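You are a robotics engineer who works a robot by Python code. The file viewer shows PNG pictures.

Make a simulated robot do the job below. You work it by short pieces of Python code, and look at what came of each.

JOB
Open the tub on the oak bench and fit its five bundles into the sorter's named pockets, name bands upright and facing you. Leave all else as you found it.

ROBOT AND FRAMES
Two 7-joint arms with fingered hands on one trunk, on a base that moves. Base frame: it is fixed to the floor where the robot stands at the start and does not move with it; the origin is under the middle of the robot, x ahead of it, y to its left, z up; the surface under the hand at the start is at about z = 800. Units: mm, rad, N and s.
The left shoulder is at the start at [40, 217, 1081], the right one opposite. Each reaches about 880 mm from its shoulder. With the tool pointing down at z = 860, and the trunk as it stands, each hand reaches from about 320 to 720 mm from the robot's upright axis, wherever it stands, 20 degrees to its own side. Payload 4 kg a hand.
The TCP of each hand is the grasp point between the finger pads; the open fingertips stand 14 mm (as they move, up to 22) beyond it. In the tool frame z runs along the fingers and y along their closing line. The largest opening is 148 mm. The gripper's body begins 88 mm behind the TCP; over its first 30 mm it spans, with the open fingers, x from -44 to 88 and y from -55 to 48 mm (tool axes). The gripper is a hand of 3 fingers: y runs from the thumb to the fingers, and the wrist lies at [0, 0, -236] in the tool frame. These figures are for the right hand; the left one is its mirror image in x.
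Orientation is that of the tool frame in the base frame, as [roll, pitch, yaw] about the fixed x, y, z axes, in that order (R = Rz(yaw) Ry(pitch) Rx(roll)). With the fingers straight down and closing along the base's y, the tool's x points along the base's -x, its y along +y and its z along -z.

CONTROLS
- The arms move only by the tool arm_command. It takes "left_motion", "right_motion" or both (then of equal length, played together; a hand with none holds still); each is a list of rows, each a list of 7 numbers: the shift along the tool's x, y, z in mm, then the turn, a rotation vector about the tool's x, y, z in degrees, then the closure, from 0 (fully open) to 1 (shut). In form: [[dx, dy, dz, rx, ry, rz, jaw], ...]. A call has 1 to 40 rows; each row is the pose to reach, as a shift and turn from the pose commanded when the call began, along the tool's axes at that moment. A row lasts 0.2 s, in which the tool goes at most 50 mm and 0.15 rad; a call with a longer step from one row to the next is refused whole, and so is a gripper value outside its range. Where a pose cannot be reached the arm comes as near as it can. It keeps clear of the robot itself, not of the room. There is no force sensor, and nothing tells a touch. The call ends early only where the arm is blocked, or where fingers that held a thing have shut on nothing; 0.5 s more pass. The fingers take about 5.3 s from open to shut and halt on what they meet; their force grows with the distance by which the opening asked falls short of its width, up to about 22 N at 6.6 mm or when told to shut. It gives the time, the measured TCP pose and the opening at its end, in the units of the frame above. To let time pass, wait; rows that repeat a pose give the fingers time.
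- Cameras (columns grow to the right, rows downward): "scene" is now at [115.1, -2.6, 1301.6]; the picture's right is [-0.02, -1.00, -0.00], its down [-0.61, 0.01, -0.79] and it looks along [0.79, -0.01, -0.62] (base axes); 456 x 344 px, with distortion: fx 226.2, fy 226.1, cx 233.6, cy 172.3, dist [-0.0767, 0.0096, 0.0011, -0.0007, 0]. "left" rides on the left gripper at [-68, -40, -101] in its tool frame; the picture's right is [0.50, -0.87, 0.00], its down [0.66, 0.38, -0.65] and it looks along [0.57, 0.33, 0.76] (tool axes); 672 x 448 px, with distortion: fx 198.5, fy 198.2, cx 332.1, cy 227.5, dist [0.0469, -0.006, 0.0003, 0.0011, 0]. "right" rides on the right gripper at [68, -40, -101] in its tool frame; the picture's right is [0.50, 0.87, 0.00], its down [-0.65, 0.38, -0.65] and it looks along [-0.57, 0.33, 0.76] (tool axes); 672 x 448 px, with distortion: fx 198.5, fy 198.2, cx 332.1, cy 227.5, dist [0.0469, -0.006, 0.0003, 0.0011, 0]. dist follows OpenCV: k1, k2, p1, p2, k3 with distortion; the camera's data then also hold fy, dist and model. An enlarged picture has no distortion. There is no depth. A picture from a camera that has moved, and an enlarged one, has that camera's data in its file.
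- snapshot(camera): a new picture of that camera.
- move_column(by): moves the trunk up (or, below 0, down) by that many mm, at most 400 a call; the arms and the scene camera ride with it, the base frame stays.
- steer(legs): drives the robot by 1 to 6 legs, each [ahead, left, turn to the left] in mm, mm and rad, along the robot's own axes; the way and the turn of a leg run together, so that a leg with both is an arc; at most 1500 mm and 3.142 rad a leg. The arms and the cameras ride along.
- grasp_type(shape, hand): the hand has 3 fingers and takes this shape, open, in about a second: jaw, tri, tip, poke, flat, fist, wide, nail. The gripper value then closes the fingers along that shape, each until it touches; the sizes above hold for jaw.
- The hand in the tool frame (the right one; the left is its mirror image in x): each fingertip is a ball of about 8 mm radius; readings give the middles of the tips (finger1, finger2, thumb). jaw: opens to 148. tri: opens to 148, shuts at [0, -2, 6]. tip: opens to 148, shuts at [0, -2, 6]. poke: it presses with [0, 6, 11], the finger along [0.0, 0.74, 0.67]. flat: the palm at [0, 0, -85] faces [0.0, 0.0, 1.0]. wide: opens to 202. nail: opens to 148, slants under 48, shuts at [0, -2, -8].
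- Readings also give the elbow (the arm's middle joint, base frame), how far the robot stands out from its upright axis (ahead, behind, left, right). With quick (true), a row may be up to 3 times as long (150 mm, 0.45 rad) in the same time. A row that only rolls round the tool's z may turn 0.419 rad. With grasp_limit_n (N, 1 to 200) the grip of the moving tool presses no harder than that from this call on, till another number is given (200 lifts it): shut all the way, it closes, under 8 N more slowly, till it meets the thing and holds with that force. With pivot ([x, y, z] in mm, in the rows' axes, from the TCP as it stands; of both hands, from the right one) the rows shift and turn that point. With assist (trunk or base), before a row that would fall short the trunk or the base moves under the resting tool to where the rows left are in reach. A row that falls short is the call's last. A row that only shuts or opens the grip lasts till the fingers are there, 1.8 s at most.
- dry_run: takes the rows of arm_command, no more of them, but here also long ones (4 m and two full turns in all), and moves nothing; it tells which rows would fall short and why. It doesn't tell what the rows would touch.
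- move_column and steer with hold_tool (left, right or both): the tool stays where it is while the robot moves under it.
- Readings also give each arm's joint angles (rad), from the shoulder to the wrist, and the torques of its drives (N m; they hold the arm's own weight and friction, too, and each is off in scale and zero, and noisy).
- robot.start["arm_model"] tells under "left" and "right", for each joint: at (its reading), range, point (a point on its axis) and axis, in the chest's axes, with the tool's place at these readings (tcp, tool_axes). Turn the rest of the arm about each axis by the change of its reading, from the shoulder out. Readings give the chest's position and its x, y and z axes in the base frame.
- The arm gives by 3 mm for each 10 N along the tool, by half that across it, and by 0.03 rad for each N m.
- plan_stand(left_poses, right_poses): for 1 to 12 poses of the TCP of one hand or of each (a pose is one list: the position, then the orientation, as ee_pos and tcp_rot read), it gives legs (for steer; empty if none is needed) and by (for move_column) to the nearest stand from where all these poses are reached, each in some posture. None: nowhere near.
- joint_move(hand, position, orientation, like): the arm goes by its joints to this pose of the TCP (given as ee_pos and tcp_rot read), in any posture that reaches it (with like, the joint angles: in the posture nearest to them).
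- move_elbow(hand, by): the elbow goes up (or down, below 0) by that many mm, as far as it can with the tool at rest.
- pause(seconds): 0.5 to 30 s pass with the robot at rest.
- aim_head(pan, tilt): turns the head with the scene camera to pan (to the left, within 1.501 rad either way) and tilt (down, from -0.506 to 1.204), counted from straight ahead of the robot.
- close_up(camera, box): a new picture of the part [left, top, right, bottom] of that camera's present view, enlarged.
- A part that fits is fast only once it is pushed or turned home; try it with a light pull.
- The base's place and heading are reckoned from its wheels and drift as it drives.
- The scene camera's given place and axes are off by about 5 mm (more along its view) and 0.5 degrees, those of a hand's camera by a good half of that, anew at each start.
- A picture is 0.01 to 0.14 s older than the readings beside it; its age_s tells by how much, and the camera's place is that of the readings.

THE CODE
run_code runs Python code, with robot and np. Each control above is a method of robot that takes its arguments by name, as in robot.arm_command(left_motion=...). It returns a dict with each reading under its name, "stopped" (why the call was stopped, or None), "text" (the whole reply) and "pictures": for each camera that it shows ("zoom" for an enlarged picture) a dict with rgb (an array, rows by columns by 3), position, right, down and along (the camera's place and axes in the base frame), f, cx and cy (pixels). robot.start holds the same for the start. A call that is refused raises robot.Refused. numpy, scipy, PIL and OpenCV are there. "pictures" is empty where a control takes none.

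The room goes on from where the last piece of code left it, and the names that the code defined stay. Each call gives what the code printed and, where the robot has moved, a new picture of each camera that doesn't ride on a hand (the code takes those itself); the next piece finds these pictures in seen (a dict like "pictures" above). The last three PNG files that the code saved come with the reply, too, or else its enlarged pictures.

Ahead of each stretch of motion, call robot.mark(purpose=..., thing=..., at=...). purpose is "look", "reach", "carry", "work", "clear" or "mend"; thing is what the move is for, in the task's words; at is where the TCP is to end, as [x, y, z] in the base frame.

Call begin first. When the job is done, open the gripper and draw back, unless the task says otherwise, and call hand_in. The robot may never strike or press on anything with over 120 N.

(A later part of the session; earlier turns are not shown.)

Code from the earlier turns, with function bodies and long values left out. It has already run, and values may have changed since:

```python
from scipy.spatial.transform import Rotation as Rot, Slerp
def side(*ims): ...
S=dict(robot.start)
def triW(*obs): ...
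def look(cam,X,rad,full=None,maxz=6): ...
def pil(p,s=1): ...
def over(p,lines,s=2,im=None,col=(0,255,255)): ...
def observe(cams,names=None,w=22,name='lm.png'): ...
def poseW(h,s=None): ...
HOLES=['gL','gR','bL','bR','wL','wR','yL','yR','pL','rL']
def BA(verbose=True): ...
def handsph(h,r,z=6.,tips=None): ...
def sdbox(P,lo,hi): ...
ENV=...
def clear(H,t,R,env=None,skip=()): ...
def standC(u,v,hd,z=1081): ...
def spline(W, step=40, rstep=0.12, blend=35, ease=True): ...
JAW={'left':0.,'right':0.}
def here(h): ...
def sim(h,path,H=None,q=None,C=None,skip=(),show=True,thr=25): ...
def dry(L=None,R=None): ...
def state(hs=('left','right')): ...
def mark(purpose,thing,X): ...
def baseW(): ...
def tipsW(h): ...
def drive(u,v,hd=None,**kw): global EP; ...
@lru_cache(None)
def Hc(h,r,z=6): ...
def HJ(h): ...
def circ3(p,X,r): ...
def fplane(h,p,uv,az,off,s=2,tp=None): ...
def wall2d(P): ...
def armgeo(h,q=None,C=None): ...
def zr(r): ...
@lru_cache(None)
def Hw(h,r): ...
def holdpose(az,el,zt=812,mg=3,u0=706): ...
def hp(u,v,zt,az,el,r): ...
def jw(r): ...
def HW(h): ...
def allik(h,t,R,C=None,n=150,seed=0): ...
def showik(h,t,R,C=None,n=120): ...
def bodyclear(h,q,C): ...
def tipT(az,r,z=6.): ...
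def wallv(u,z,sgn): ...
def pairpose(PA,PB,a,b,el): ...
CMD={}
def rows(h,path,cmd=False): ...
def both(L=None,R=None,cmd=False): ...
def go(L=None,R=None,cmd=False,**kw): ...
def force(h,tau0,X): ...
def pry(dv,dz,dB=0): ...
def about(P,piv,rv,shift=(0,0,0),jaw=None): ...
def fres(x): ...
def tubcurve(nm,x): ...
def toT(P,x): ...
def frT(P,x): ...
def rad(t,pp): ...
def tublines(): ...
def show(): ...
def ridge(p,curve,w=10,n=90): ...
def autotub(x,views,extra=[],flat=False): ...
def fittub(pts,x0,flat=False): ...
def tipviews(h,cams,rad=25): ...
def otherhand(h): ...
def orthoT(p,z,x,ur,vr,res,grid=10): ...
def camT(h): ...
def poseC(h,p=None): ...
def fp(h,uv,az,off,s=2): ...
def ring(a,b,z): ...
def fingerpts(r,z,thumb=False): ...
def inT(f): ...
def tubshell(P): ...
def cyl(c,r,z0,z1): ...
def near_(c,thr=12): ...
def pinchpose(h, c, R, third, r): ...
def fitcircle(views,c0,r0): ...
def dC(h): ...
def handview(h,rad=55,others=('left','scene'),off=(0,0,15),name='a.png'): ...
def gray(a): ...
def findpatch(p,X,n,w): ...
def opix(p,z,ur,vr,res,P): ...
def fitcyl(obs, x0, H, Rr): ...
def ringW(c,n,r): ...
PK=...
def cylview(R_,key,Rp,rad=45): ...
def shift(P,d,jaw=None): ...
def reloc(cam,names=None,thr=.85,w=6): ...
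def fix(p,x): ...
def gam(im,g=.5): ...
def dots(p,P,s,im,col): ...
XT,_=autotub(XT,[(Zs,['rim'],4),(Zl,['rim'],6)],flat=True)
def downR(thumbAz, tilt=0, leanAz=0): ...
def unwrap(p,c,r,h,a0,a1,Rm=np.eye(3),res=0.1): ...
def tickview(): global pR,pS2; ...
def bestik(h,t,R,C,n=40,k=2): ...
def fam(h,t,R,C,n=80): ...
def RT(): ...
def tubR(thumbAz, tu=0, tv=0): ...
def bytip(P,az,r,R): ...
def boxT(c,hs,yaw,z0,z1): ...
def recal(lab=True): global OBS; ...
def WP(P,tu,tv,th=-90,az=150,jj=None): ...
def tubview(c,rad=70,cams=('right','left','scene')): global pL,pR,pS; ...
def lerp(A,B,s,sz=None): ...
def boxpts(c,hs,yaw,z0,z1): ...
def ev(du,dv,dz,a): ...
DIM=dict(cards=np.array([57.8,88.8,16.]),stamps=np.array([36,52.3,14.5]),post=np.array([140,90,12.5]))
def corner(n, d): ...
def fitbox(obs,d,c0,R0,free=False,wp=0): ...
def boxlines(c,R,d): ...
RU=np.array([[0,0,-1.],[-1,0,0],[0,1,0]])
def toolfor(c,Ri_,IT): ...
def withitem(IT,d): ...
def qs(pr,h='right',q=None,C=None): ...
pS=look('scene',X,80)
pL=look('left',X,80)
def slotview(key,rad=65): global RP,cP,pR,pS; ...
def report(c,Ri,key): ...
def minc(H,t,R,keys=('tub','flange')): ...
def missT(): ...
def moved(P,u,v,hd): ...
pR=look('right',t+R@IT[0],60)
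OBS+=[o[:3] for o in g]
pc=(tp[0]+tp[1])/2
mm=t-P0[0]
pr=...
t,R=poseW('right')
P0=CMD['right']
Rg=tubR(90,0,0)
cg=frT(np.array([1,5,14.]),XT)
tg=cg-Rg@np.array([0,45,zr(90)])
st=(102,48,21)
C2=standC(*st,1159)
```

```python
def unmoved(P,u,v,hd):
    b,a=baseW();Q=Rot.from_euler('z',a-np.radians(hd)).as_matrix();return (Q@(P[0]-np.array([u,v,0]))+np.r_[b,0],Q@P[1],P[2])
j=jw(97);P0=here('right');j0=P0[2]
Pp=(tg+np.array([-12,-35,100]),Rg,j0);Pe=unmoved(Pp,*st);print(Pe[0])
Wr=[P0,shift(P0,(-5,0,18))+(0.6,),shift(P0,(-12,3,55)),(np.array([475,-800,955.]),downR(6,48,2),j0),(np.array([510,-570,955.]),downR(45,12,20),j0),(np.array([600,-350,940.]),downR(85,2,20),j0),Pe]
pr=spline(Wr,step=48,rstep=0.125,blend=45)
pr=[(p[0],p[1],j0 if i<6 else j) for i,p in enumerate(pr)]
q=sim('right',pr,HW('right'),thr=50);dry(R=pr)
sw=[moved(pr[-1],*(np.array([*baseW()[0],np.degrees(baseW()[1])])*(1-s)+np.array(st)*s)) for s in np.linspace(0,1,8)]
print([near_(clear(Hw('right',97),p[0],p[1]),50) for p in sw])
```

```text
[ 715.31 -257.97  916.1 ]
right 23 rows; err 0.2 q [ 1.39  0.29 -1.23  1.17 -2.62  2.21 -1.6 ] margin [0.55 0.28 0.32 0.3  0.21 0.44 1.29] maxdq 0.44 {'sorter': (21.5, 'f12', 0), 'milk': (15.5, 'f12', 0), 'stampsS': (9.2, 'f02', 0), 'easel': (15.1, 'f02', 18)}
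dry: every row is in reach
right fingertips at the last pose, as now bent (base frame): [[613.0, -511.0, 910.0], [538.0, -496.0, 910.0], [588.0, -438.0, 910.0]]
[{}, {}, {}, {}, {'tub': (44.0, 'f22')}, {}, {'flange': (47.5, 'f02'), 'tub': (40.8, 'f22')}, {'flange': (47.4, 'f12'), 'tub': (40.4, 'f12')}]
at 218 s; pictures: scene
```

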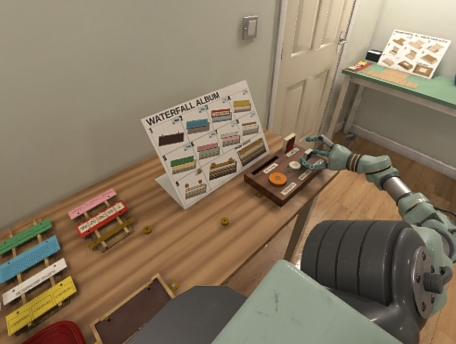

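```python
Wr=[P0,shift(P0,(-2,0,18))+(0.6,),shift(P0,(-2,3,58)),(np.array([503,-815,955.]),downR(6,46,2),j0),(np.array([520,-590,958.]),downR(42,12,20),j0),(np.array([570,-330,940.]),downR(85,2,20),j0),Pe]
pr=spline(Wr,step=48,rstep=0.125,blend=45)
pr=[(p[0],p[1],j0 if i<8 else j) for i,p in enumerate(pr)]
q=sim('right',pr,HW('right'),thr=50)
mark('reach','postcards bundle',tg)
r=go(R=pr)
if not r['stopped']: drive(*st)
ob=observe(['scene'],names=HOLES,w=24);g=[o for o in ob if o[3]>10.5];print([o[0] for o in g])
OBS+=[o[:3] for o in g];BA(0);print(baseW());state()
```

```text
right 23 rows; err 0.2 q [ 1.43  0.3  -1.3   1.17 -2.53  2.14 -1.55] margin [0.55 0.28 0.32 0.34 0.29 0.5  1.29] maxdq 0.32 {'sorter': (22.7, 'f12', 0), 'milk': (14.8, 'f12', 0), 'stampsS': (9.2, 'f02', 0), 'easel': (39.4, 'f02', 18)}
right miss [-0.63  0.96  1.7 ] [-0.3  -0.16  0.13]
right W [ 714.68 -257.01  917.8 ] z [ 0.   -0.01 -1.  ] gap 176.8 [[83.9, 47.4, -2.2], [-84.0, 48.6, -2.5], [0.5, -96.6, -4.5]] q [1.473, 0.332, -1.384, 1.225, -2.423, 2.077, -1.468] tau [22.66, 0.32, 5.92, 0.16, 0.09, 0.11, -0.06]
stopped None base [101.03  42.82] 20.85983010779934 t 225.8
['gL', 'gR', 'bL', 'bR', 'wL', 'wR', 'yL', 'yR', 'rL']
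rms 0.4 worst [(43, 'gL', 'right', 1.2), (72, 'tabroot', 'right', 1.2), (83, 'wR', 'left', 1.1), (56, 'sT', 'right', 1.1)] epoch 8 [5.04 0.21 0.13]
(array([101.81,  47.76]), np.float64(0.3723304876994369))
left W [ 498.79  353.83 1028.4 ] z [ 0.67 -0.55 -0.5 ] gap 106.3 [[-52.5, 30.6, 6.8], [54.1, 30.7, 4.9], [-0.3, -62.1, 5.6]] q [1.312, 1.164, -1.285, 2.218, -1.789, 0.716, -1.431] tau [11.61, 1.03, 7.65, 1.15, -0.16, -0.43, 0.16]
right W [701.23 159.7  916.6 ] z [ 0.   -0.01 -1.  ] gap 176.8 [[83.9, 47.4, -2.2], [-84.0, 48.6, -2.5], [0.5, -96.6, -4.5]] q [1.471, 0.333, -1.382, 1.222, -2.421, 2.077, -1.471] tau [22.75, 1.11, 6.06, 0.59, -0.01, 0.19, 0.01]
at 226 s; pictures: scene, lm.png
```

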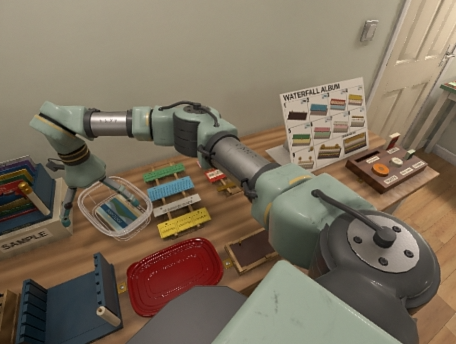

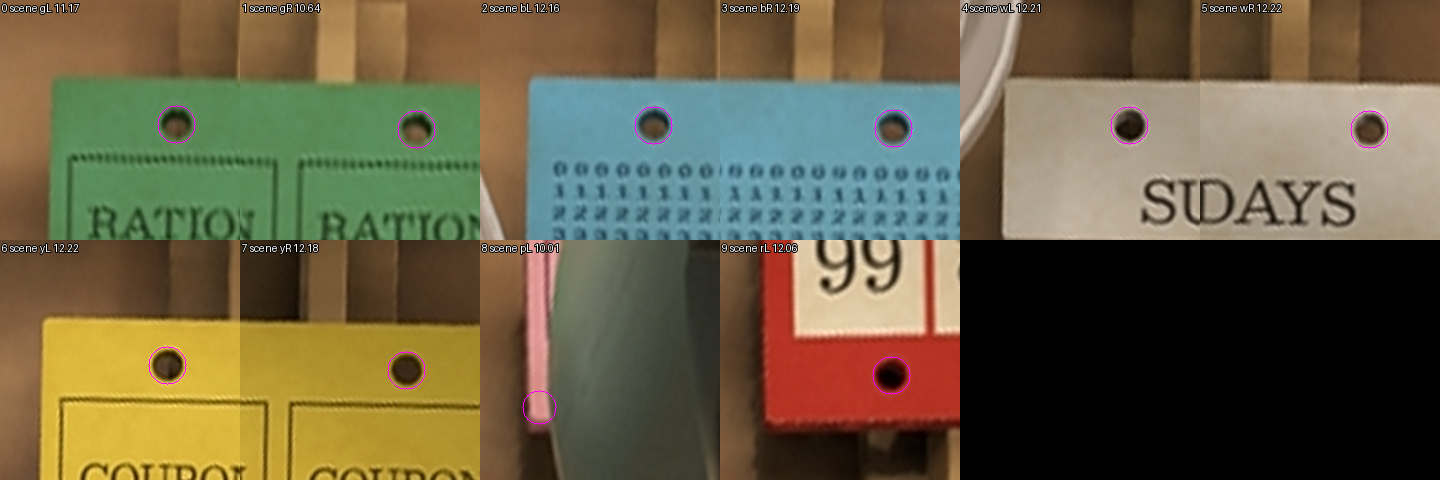

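```python
tubview((0,0,25),100)
side(*[orthoT(p,17,XT,(-100,100),(-65,65),0.25,10) for p in (pR,pL,pS)]).save('c.png')
```

```text
tips T [[58.2, -20.1, 119.0], [-109.7, -21.5, 119.5], [-25.4, 123.8, 120.6]] dC [-0.16 -0.41 -1.53]
at 226 s; pictures: a.png, b.png, c.png
```

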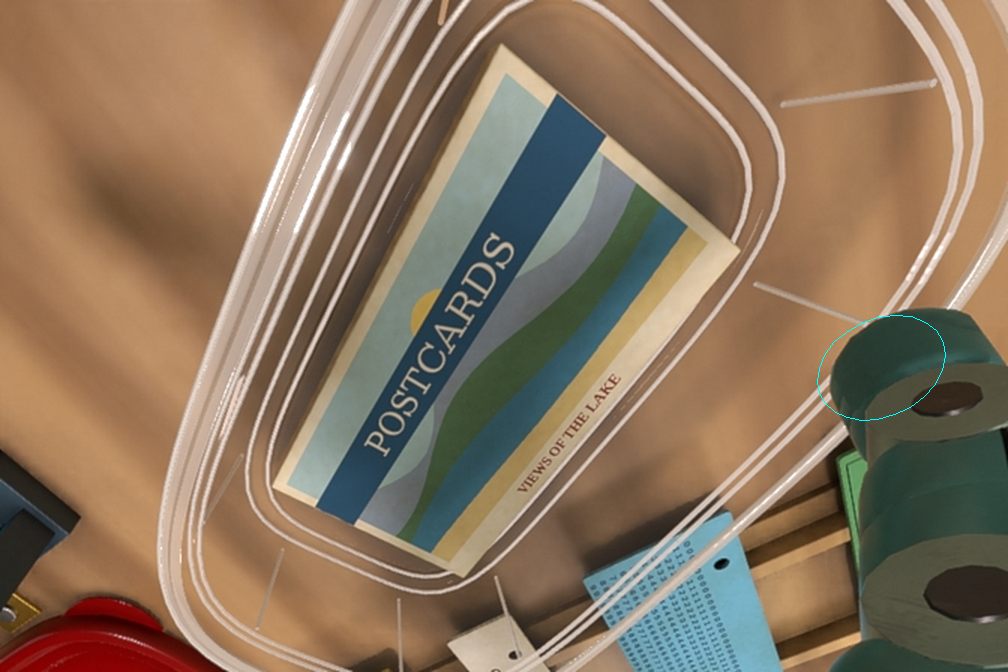

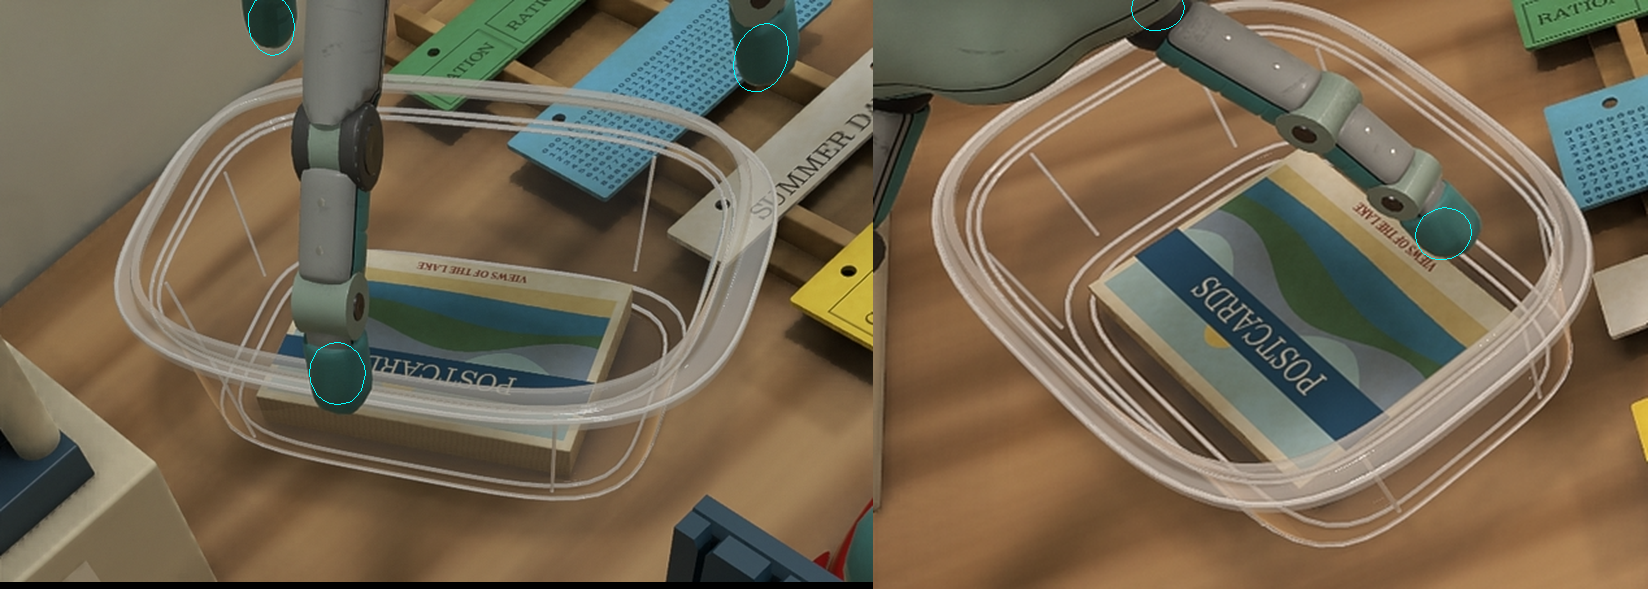

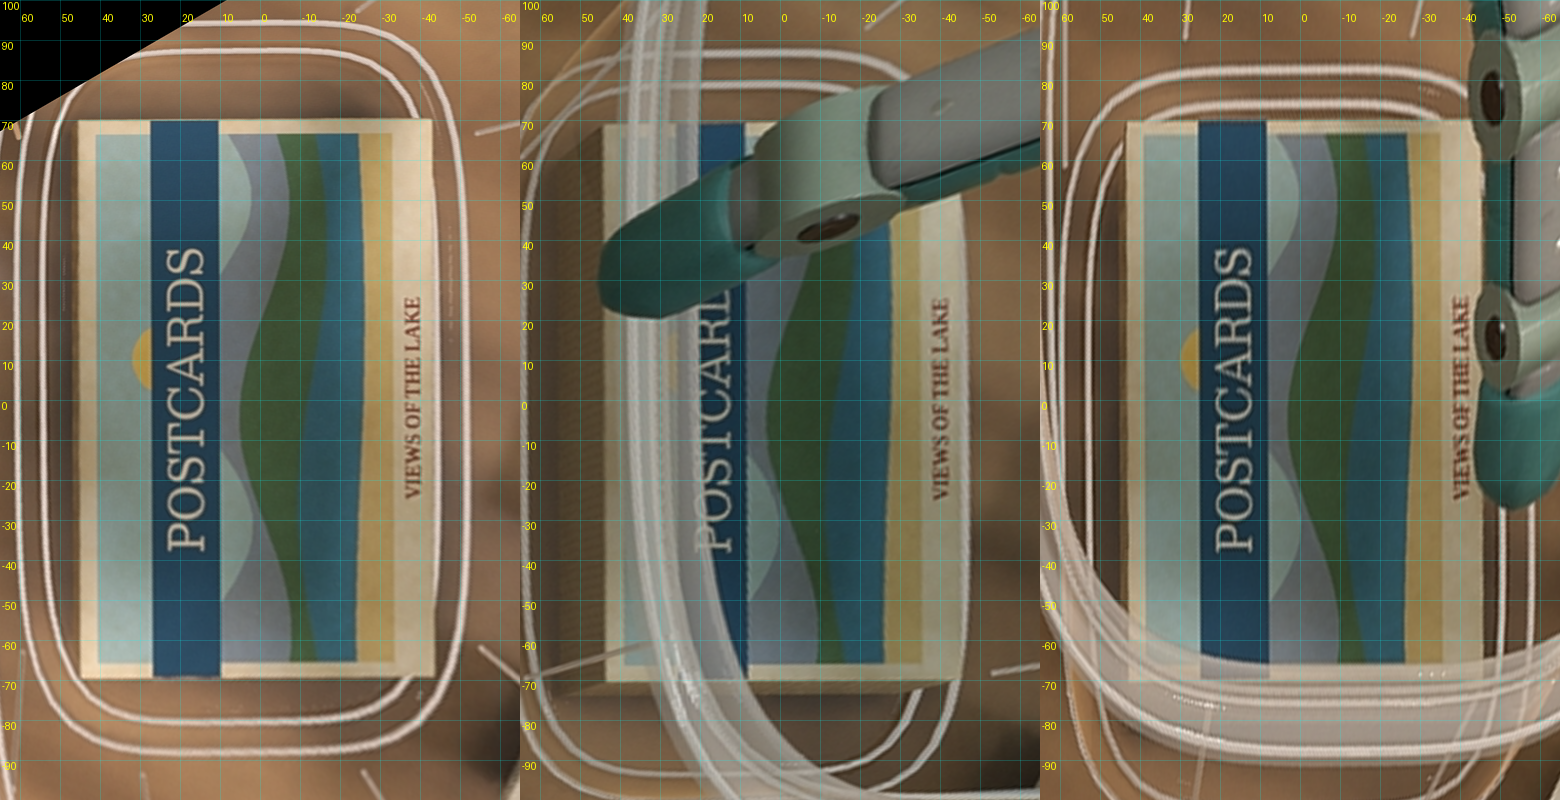

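```python
ENV['post']=boxT((0.2,0.3),(69.8,44.6),0,4,17.2)
cg=frT(np.array([0.2,5.5,14.5]),XT);tg=cg-Rg@np.array([0,45,zr(90)])
Pg=(tg,Rg,j)
pr=spline([here('right'),shift(Pg,(-1,-3,62)),shift(Pg,(0,0,2))+(0.6,)],step=30,blend=18)
sim('right',pr,Hw('right',97),thr=25)
r=go(R=pr)
tubview((0,0,25),105)
```

```text
right 6 rows; err 0.1 q [ 1.32  0.17 -1.36  0.9  -2.46  1.86 -1.52] margin [1.5  0.57 1.18 0.87 0.41 0.79 1.48] maxdq 0.11 {'flange': (17.7, 'f12', 2), 'tub': (6.6, 'f02', 5), 'box': (23.0, 'cam', 5), 'post': (6.7, 'f02', 5), 'table': (12.9, 'f02', 5)}
right miss [ 1.43 -3.38 -0.6 ] [0.19 0.09 0.12]
right W [716.32 188.41 818.  ] z [-0.  0. -1.] gap 176.8 [[83.9, 47.4, -2.2], [-84.0, 48.6, -2.5], [0.5, -96.6, -4.5]] q [1.326, 0.195, -1.391, 0.955, -2.433, 1.855, -1.485] tau [22.86, 0.17, 5.3, 1.09, -0.04, 0.06, 0.03]
tips T [[84.1, -0.4, 20.0], [-83.8, -2.0, 20.3], [0.4, 143.4, 22.8]] dC [ 0.57 -1.23 -1.35]
at 228 s; pictures: scene, a.png, b.png
```

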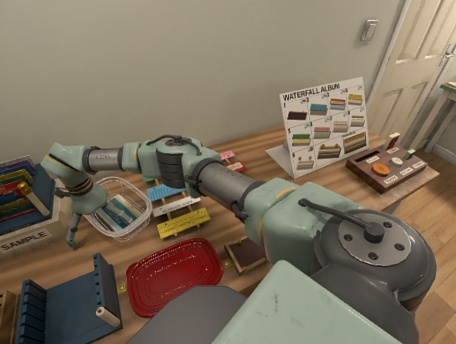

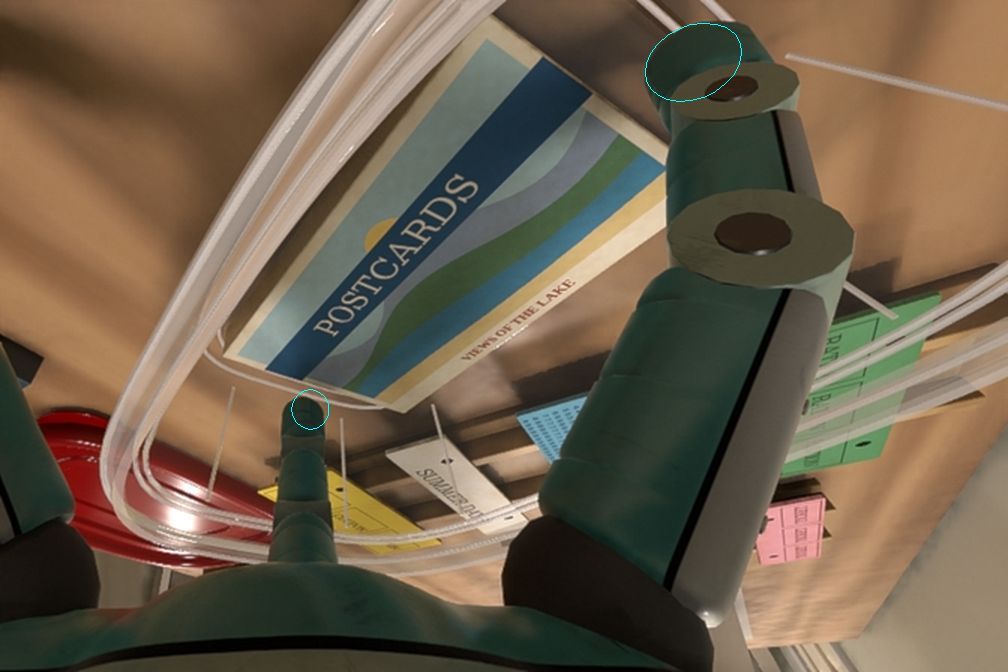

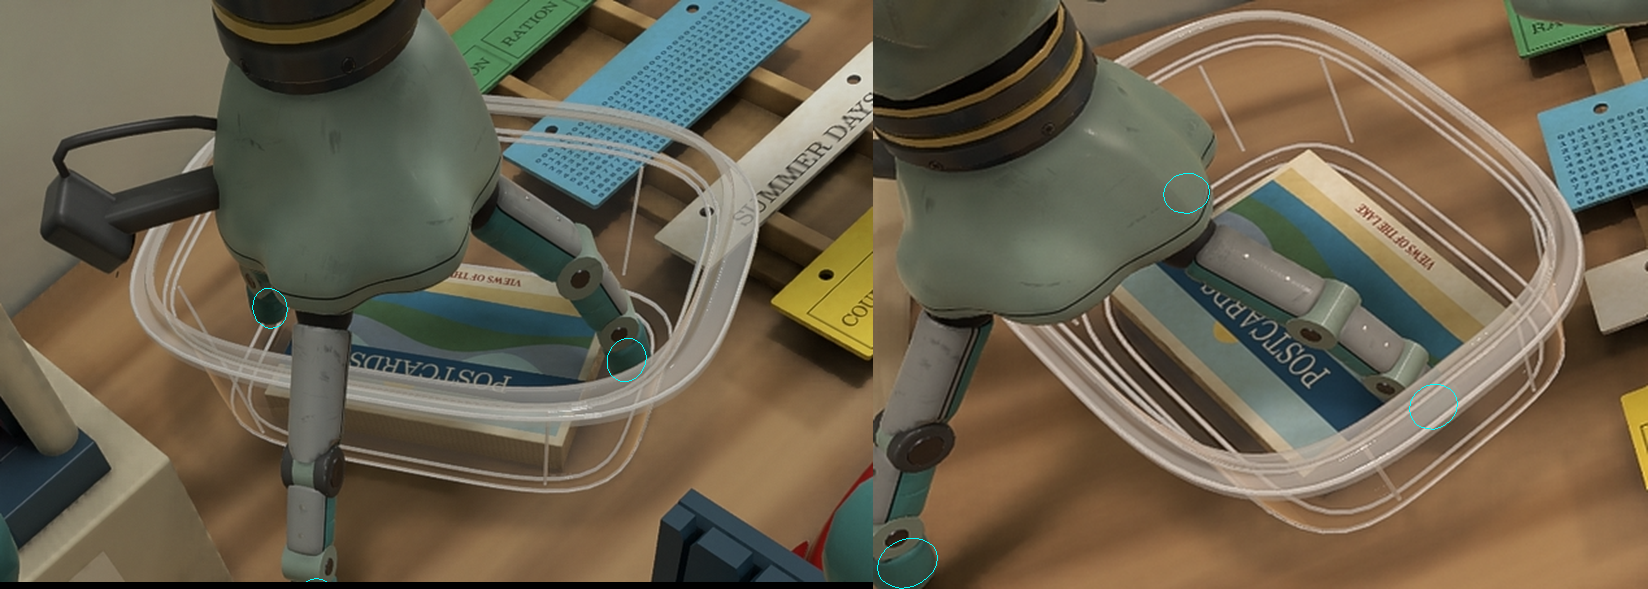

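```python
tp=tipsW('right');pc=(tp[0]+tp[1])/2
P1=about(CMD['right'],pc,RT()@np.array([0.5,0,-0.4]),RT()@np.array([0,3.2,-2.2]))
Pc=(P1[0],P1[1],jw(82))
r=go(R=[P1]+[Pc]*2,cmd=True,grasp_limit_n=12)
tubview((0,0,20),95)
tp=tipsW('right')
side(pil(look('right',tp[0],30),0.8),pil(look('right',tp[1],30),0.8),pil(look('left',tp[1],30),0.8)).save('c.png')
```

```text
right miss [ 1.17 -0.42  2.44] [ 0.03 -0.36  0.12]
right W [715.02 194.44 819.3 ] z [ 0.    0.01 -1.  ] gap 149.2 [[75.1, 43.3, 4.1], [-75.8, 44.3, 3.0], [0.2, -82.6, 5.9]] q [1.323, 0.188, -1.386, 0.948, -2.431, 1.847, -1.475] tau [20.29, 1.55, 4.4, 0.47, -0.05, 0.27, 0.1]
tips T [[76.4, 9.2, 15.4], [-74.5, 8.9, 15.6], [2.1, 135.5, 13.9]] dC [0.82 1.11 0.3 ]
at 230 s; pictures: scene, a.png, b.png, c.png
```

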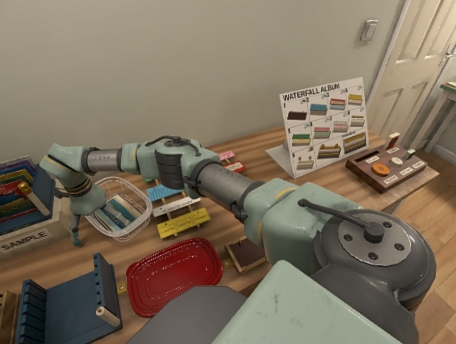

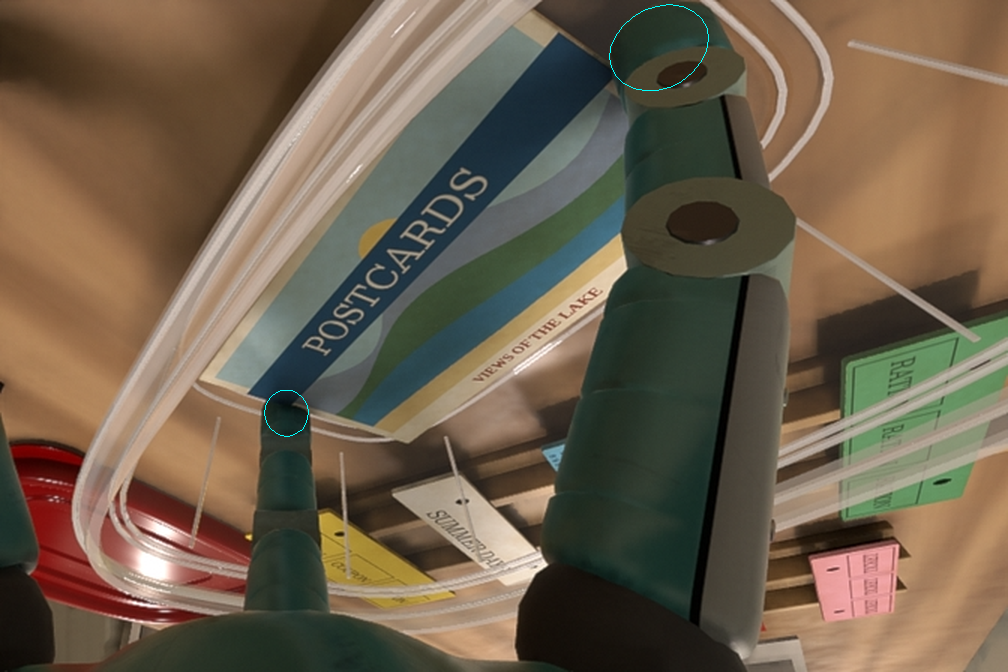

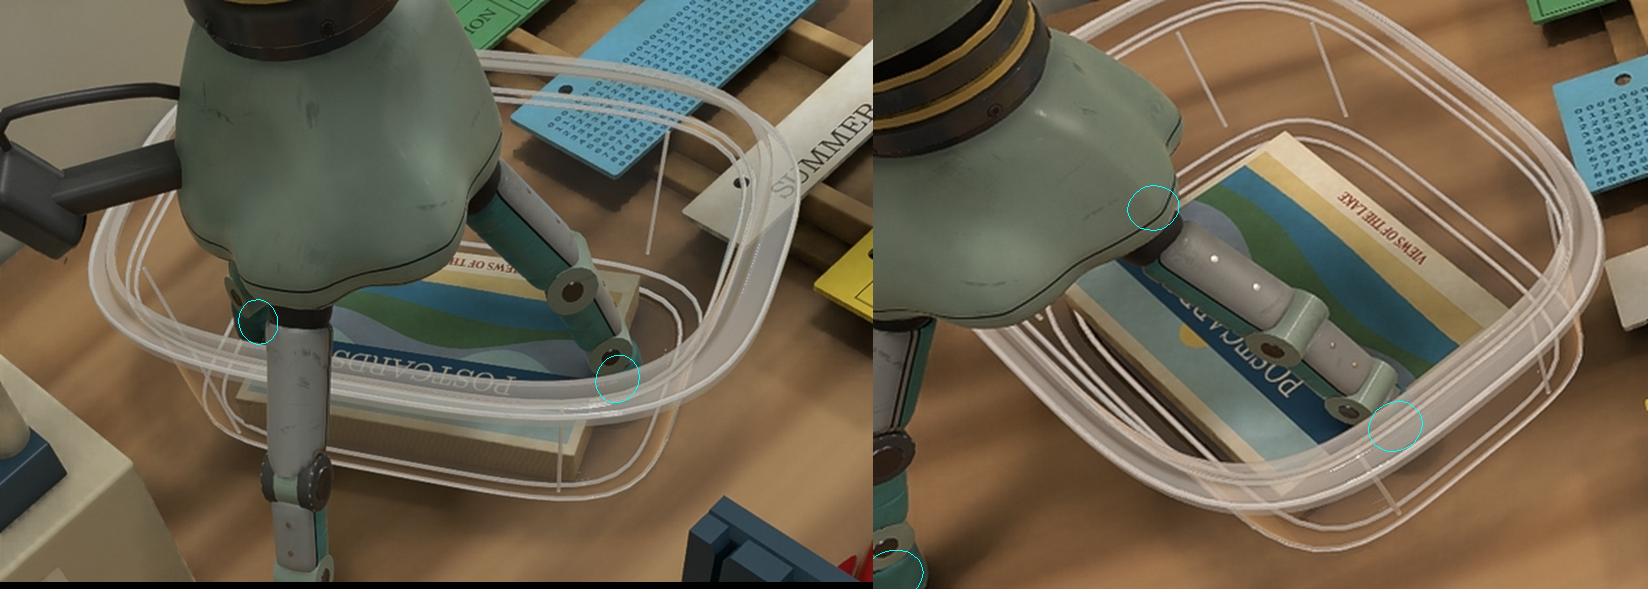

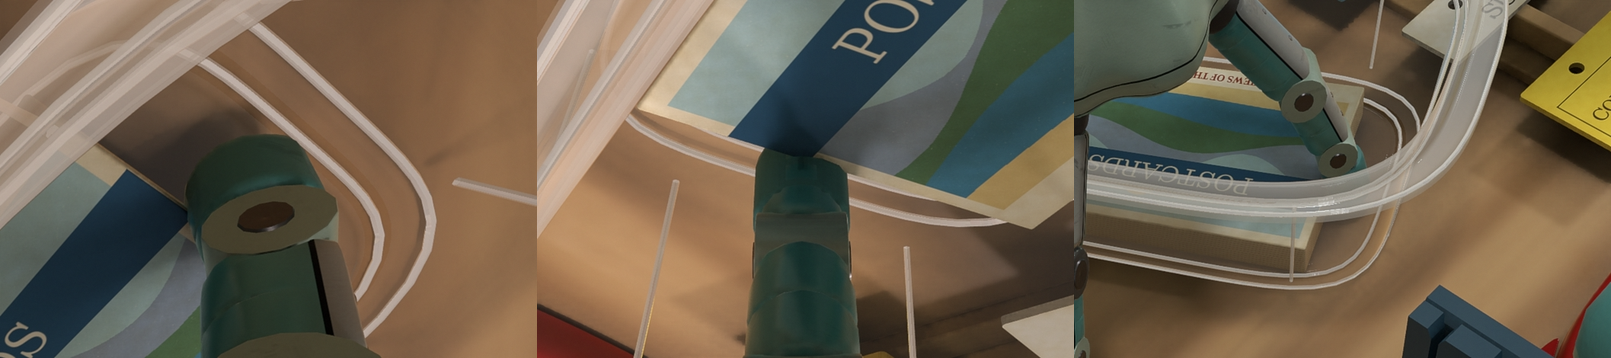

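```python
P0=CMD['right']
pr=[shift(P0,(0,0,-4)),shift(P0,(0,0,-7.5)),shift(P0,(0,0,-8)),shift(P0,(0,0,-7),jw(78)),shift(P0,(0,0,-5),jw(78))]
r=go(R=pr,cmd=True,grasp_limit_n=12)
tubview((0,0,20),95)
```

```text
right miss [-1.29 -1.55  2.34] [0.28 0.06 0.12]
right W [712.56 193.3  814.2 ] z [-0.    0.01 -1.  ] gap 149.3 [[76.0, 38.3, 3.7], [-76.5, 38.1, 4.5], [0.1, -70.9, 8.3]] q [1.318, 0.187, -1.386, 0.941, -2.426, 1.84, -1.477] tau [19.31, 1.06, 4.06, -0.1, -0.27, 0.21, -0.06]
tips T [[74.6, 14.2, 10.1], [-77.9, 15.2, 9.1], [-0.8, 123.9, 6.9]] dC [-0.96 -0.93 -1.62]
at 233 s; pictures: scene, a.png, b.png
```

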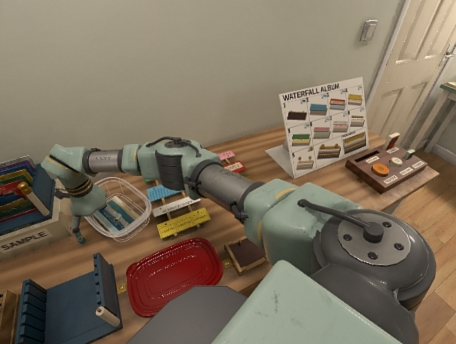

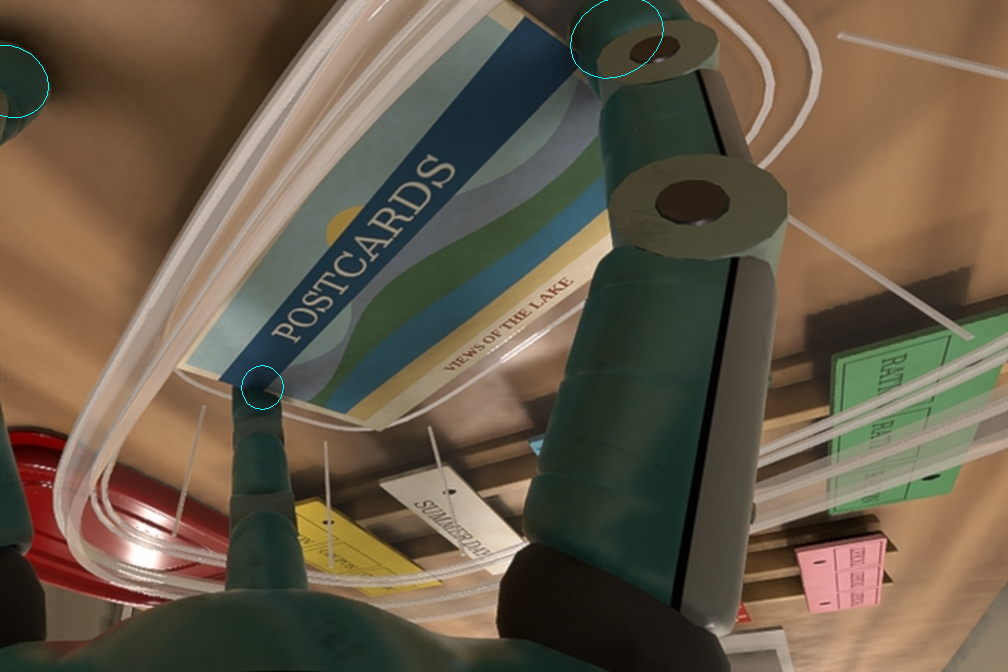

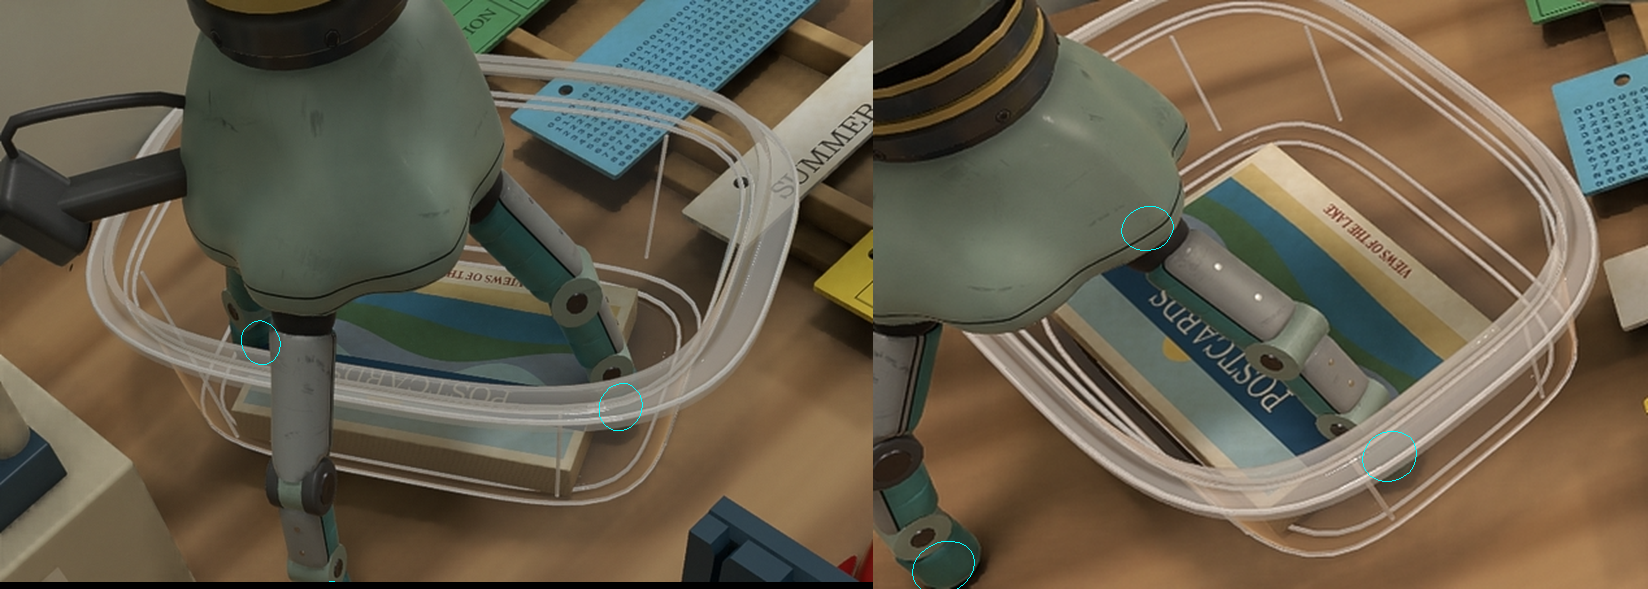

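```python
t,R=poseW('right');pR0=look('right',t+R@np.array([0,45,5]),110)
P0=CMD['right']
mark('carry','postcards bundle',np.array([557,-764.5,900]))
r=go(R=[shift(P0,RT()@np.array(d,float)) for d in ((0,-0.5,5),(0.5,-2,13),(1,-4,25),(1,-5,40),(1,-5.5,52))],cmd=True)
tubview((0,5,60),100)
t,R=poseW('right');pR=look('right',t+R@np.array([0,45,5]),110);pil(pR,2).save('a.png');pil(pR0,2).save('c.png')
```

```text
right miss [ 0.02 -2.55  0.54] [0.2  0.09 0.06]
right W [717.1  187.74 864.4 ] z [-0.01  0.01 -1.  ] gap 145.0 [[76.7, 35.1, 5.1], [-76.2, 36.0, 3.9], [0.0, -63.9, 9.7]] q [1.393, 0.218, -1.374, 1.0, -2.431, 1.948, -1.504] tau [24.88, -0.18, 5.66, 0.4, 0.04, 0.22, -0.05]
tips T [[77.0, 10.4, 58.9], [-75.9, 10.4, 60.0], [0.9, 109.9, 55.5]] dC [ 0.61  0.04 -0.54]
at 237 s; pictures: scene, b.png, a.png, c.png
```

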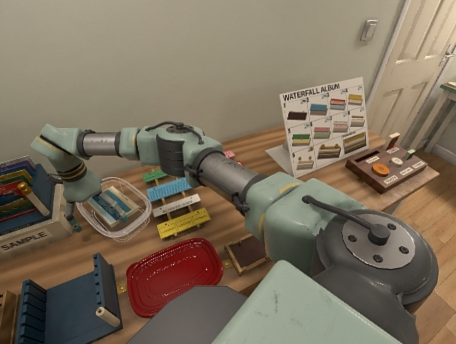

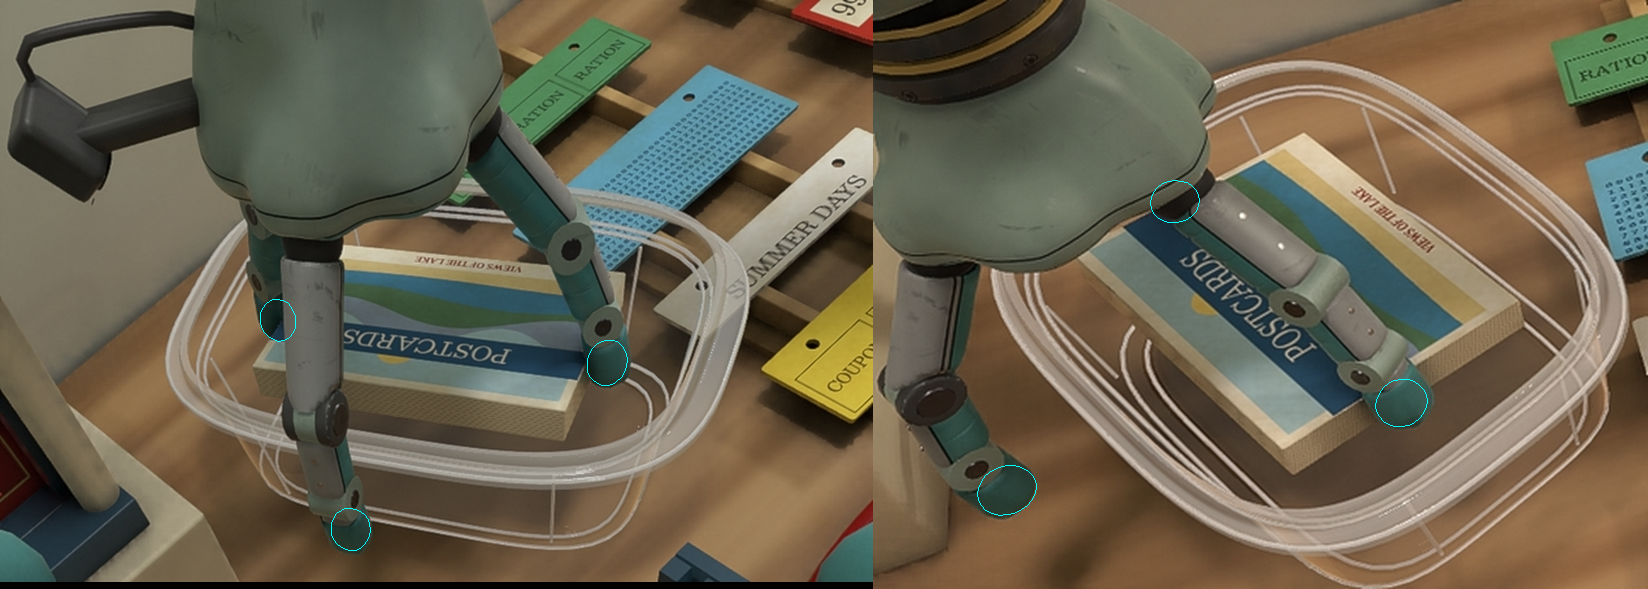

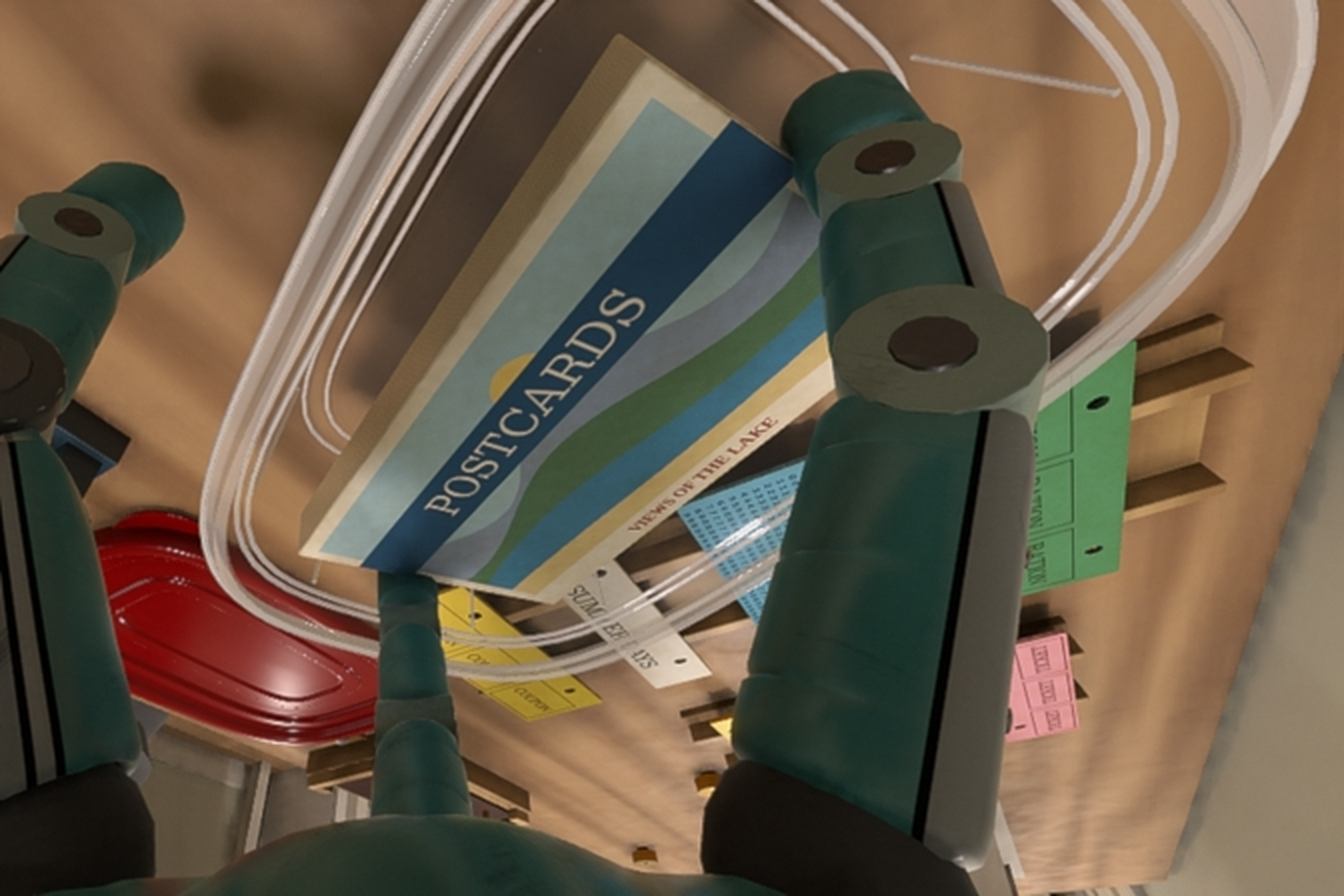

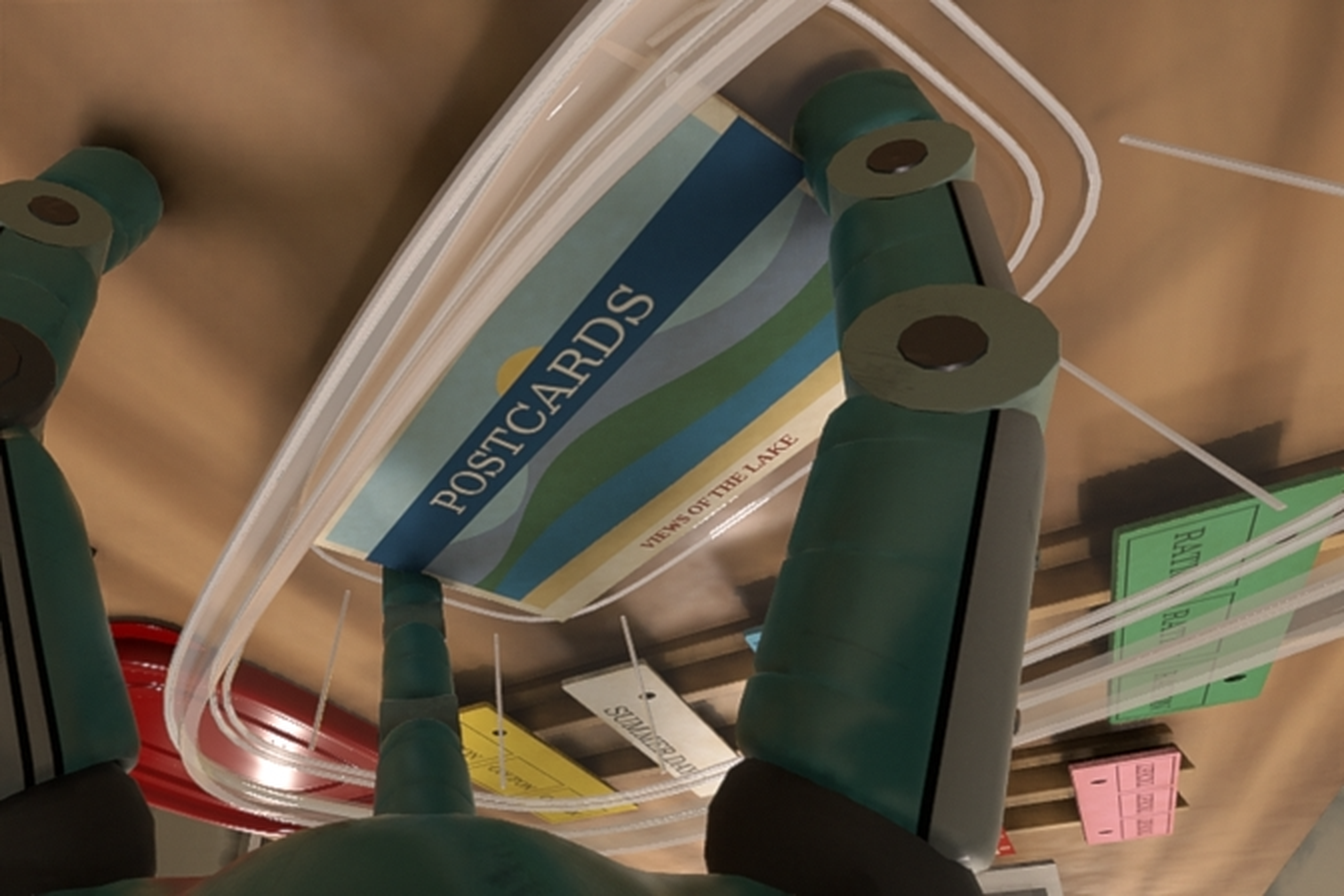

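```python
DIM['post']=np.array([139.6,89.2,13.5])
obs=[(pR,'TR',648,55,2),(pR,'TL',299,555,2),(pR,'BL',555,603,2),(pR,'tr',619,32,2),(pR,'tl',304,512,2),
(pL,'TL',566,409,1.3),(pL,'tl',562,441,1.3),(pL,'TR',252,363,1.3),(pL,'tr',256,395,1.3),(pL,'BL',624,272,1.3),
(pS,'TL',1286-873,449,1.7),(pS,'tl',1293-873,474,1.7),(pS,'BL',1520-873,302,1.7),(pS,'bl',1524-873,328,1.7),(pS,'BR',1303-873,132,1.7)]
c,Ri=fitbox(obs,DIM['post'],frT(np.array([0,2,58.]),XT),RT(),free=True)
t,R=poseW('right');IT=(R.T@(c-t),R.T@Ri);print(IT[0],IT[1].round(3),'tips in item',((tipsW('right')-c)@Ri).round(1))
pR2=look('right',t+R@np.array([0,45,5]),110);over(pR2,boxlines(c,Ri,DIM['post']),2).save('a.png')
HI=withitem(IT,DIM['post']);j2=JAW['right'];ENV.pop('post',None)
tU,RUt=toolfor(PK['post']+np.array([0,0,44.6+40]),RU,IT);print(tU,RUt[:,2])
for st in ((102,-60,21),(104,-70,14),(104,-85,14),(106,-75,8)):
    C3=standC(*st,1159);tf=tU-np.array([0,0,65])
    print(st,np.linalg.norm(tf-236*RUt[:,2]-C3[0]-C3[1]@np.array([40,-217,0])).round(),fam('right',tf,RUt,C3))
```

```text
res [0.6 0.7 1.2 0.3 0.4 0.2 0.9 0.8 1.3 0.8 1.3 1.  0.8 0.3 0.6] c [734.31 150.76 858.07] dims [139.34  88.94  13.73]
[ 0.17 40.87  5.81] [[ 1.   -0.02 -0.01]
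 [-0.02 -0.99  0.11]
 [-0.01 -0.11 -0.99]] tips in item [[ 76.6   4.1  -0.3]
 [-76.2   6.8   1.8]
 [  2.1 103.7 -14.9]]
[ 560.24 -765.26  961.66] [ 0.99  0.01 -0.11]
(102, -60, 21) 579.0 [(0.22, array([ 1.97,  2.24, -2.35,  1.11,  0.18,  0.87, -2.44]), array([ 154., -595., 1059.])), (0.12, array([ 2.42,  2.45, -1.93,  1.11, -1.02,  0.98, -1.79]), array([ 157., -547.,  956.]))]
(104, -70, 14) 563.0 [(0.28, array([ 2.32,  2.29, -2.26,  1.22, -0.48,  0.72, -1.96]), array([ 122., -590.,  994.])), (0.15, array([ 2.6 ,  2.42, -2.04,  1.22, -1.2 ,  0.94, -1.65]), array([ 144., -555.,  933.]))]
(104, -85, 14) 550.0 [(0.22, array([ 2.35,  2.34, -2.22,  1.3 , -0.61,  0.68, -1.86]), array([ 114., -595.,  981.])), (0.15, array([ 2.05,  2.16, -2.41,  1.3 ,  0.27,  0.68, -2.47]), array([ 122., -629., 1054.]))]
(106, -75, 8) 555.0 [(0.52, array([-0.63,  0.89,  0.77,  1.26, -0.67,  0.68, -1.82]), array([ 112., -595.,  976.])), (0.2, array([ 2.7 ,  2.36, -2.22,  1.26, -1.18,  0.85, -1.6 ]), array([ 130., -568.,  932.]))]
at 237 s; pictures: a.png
```

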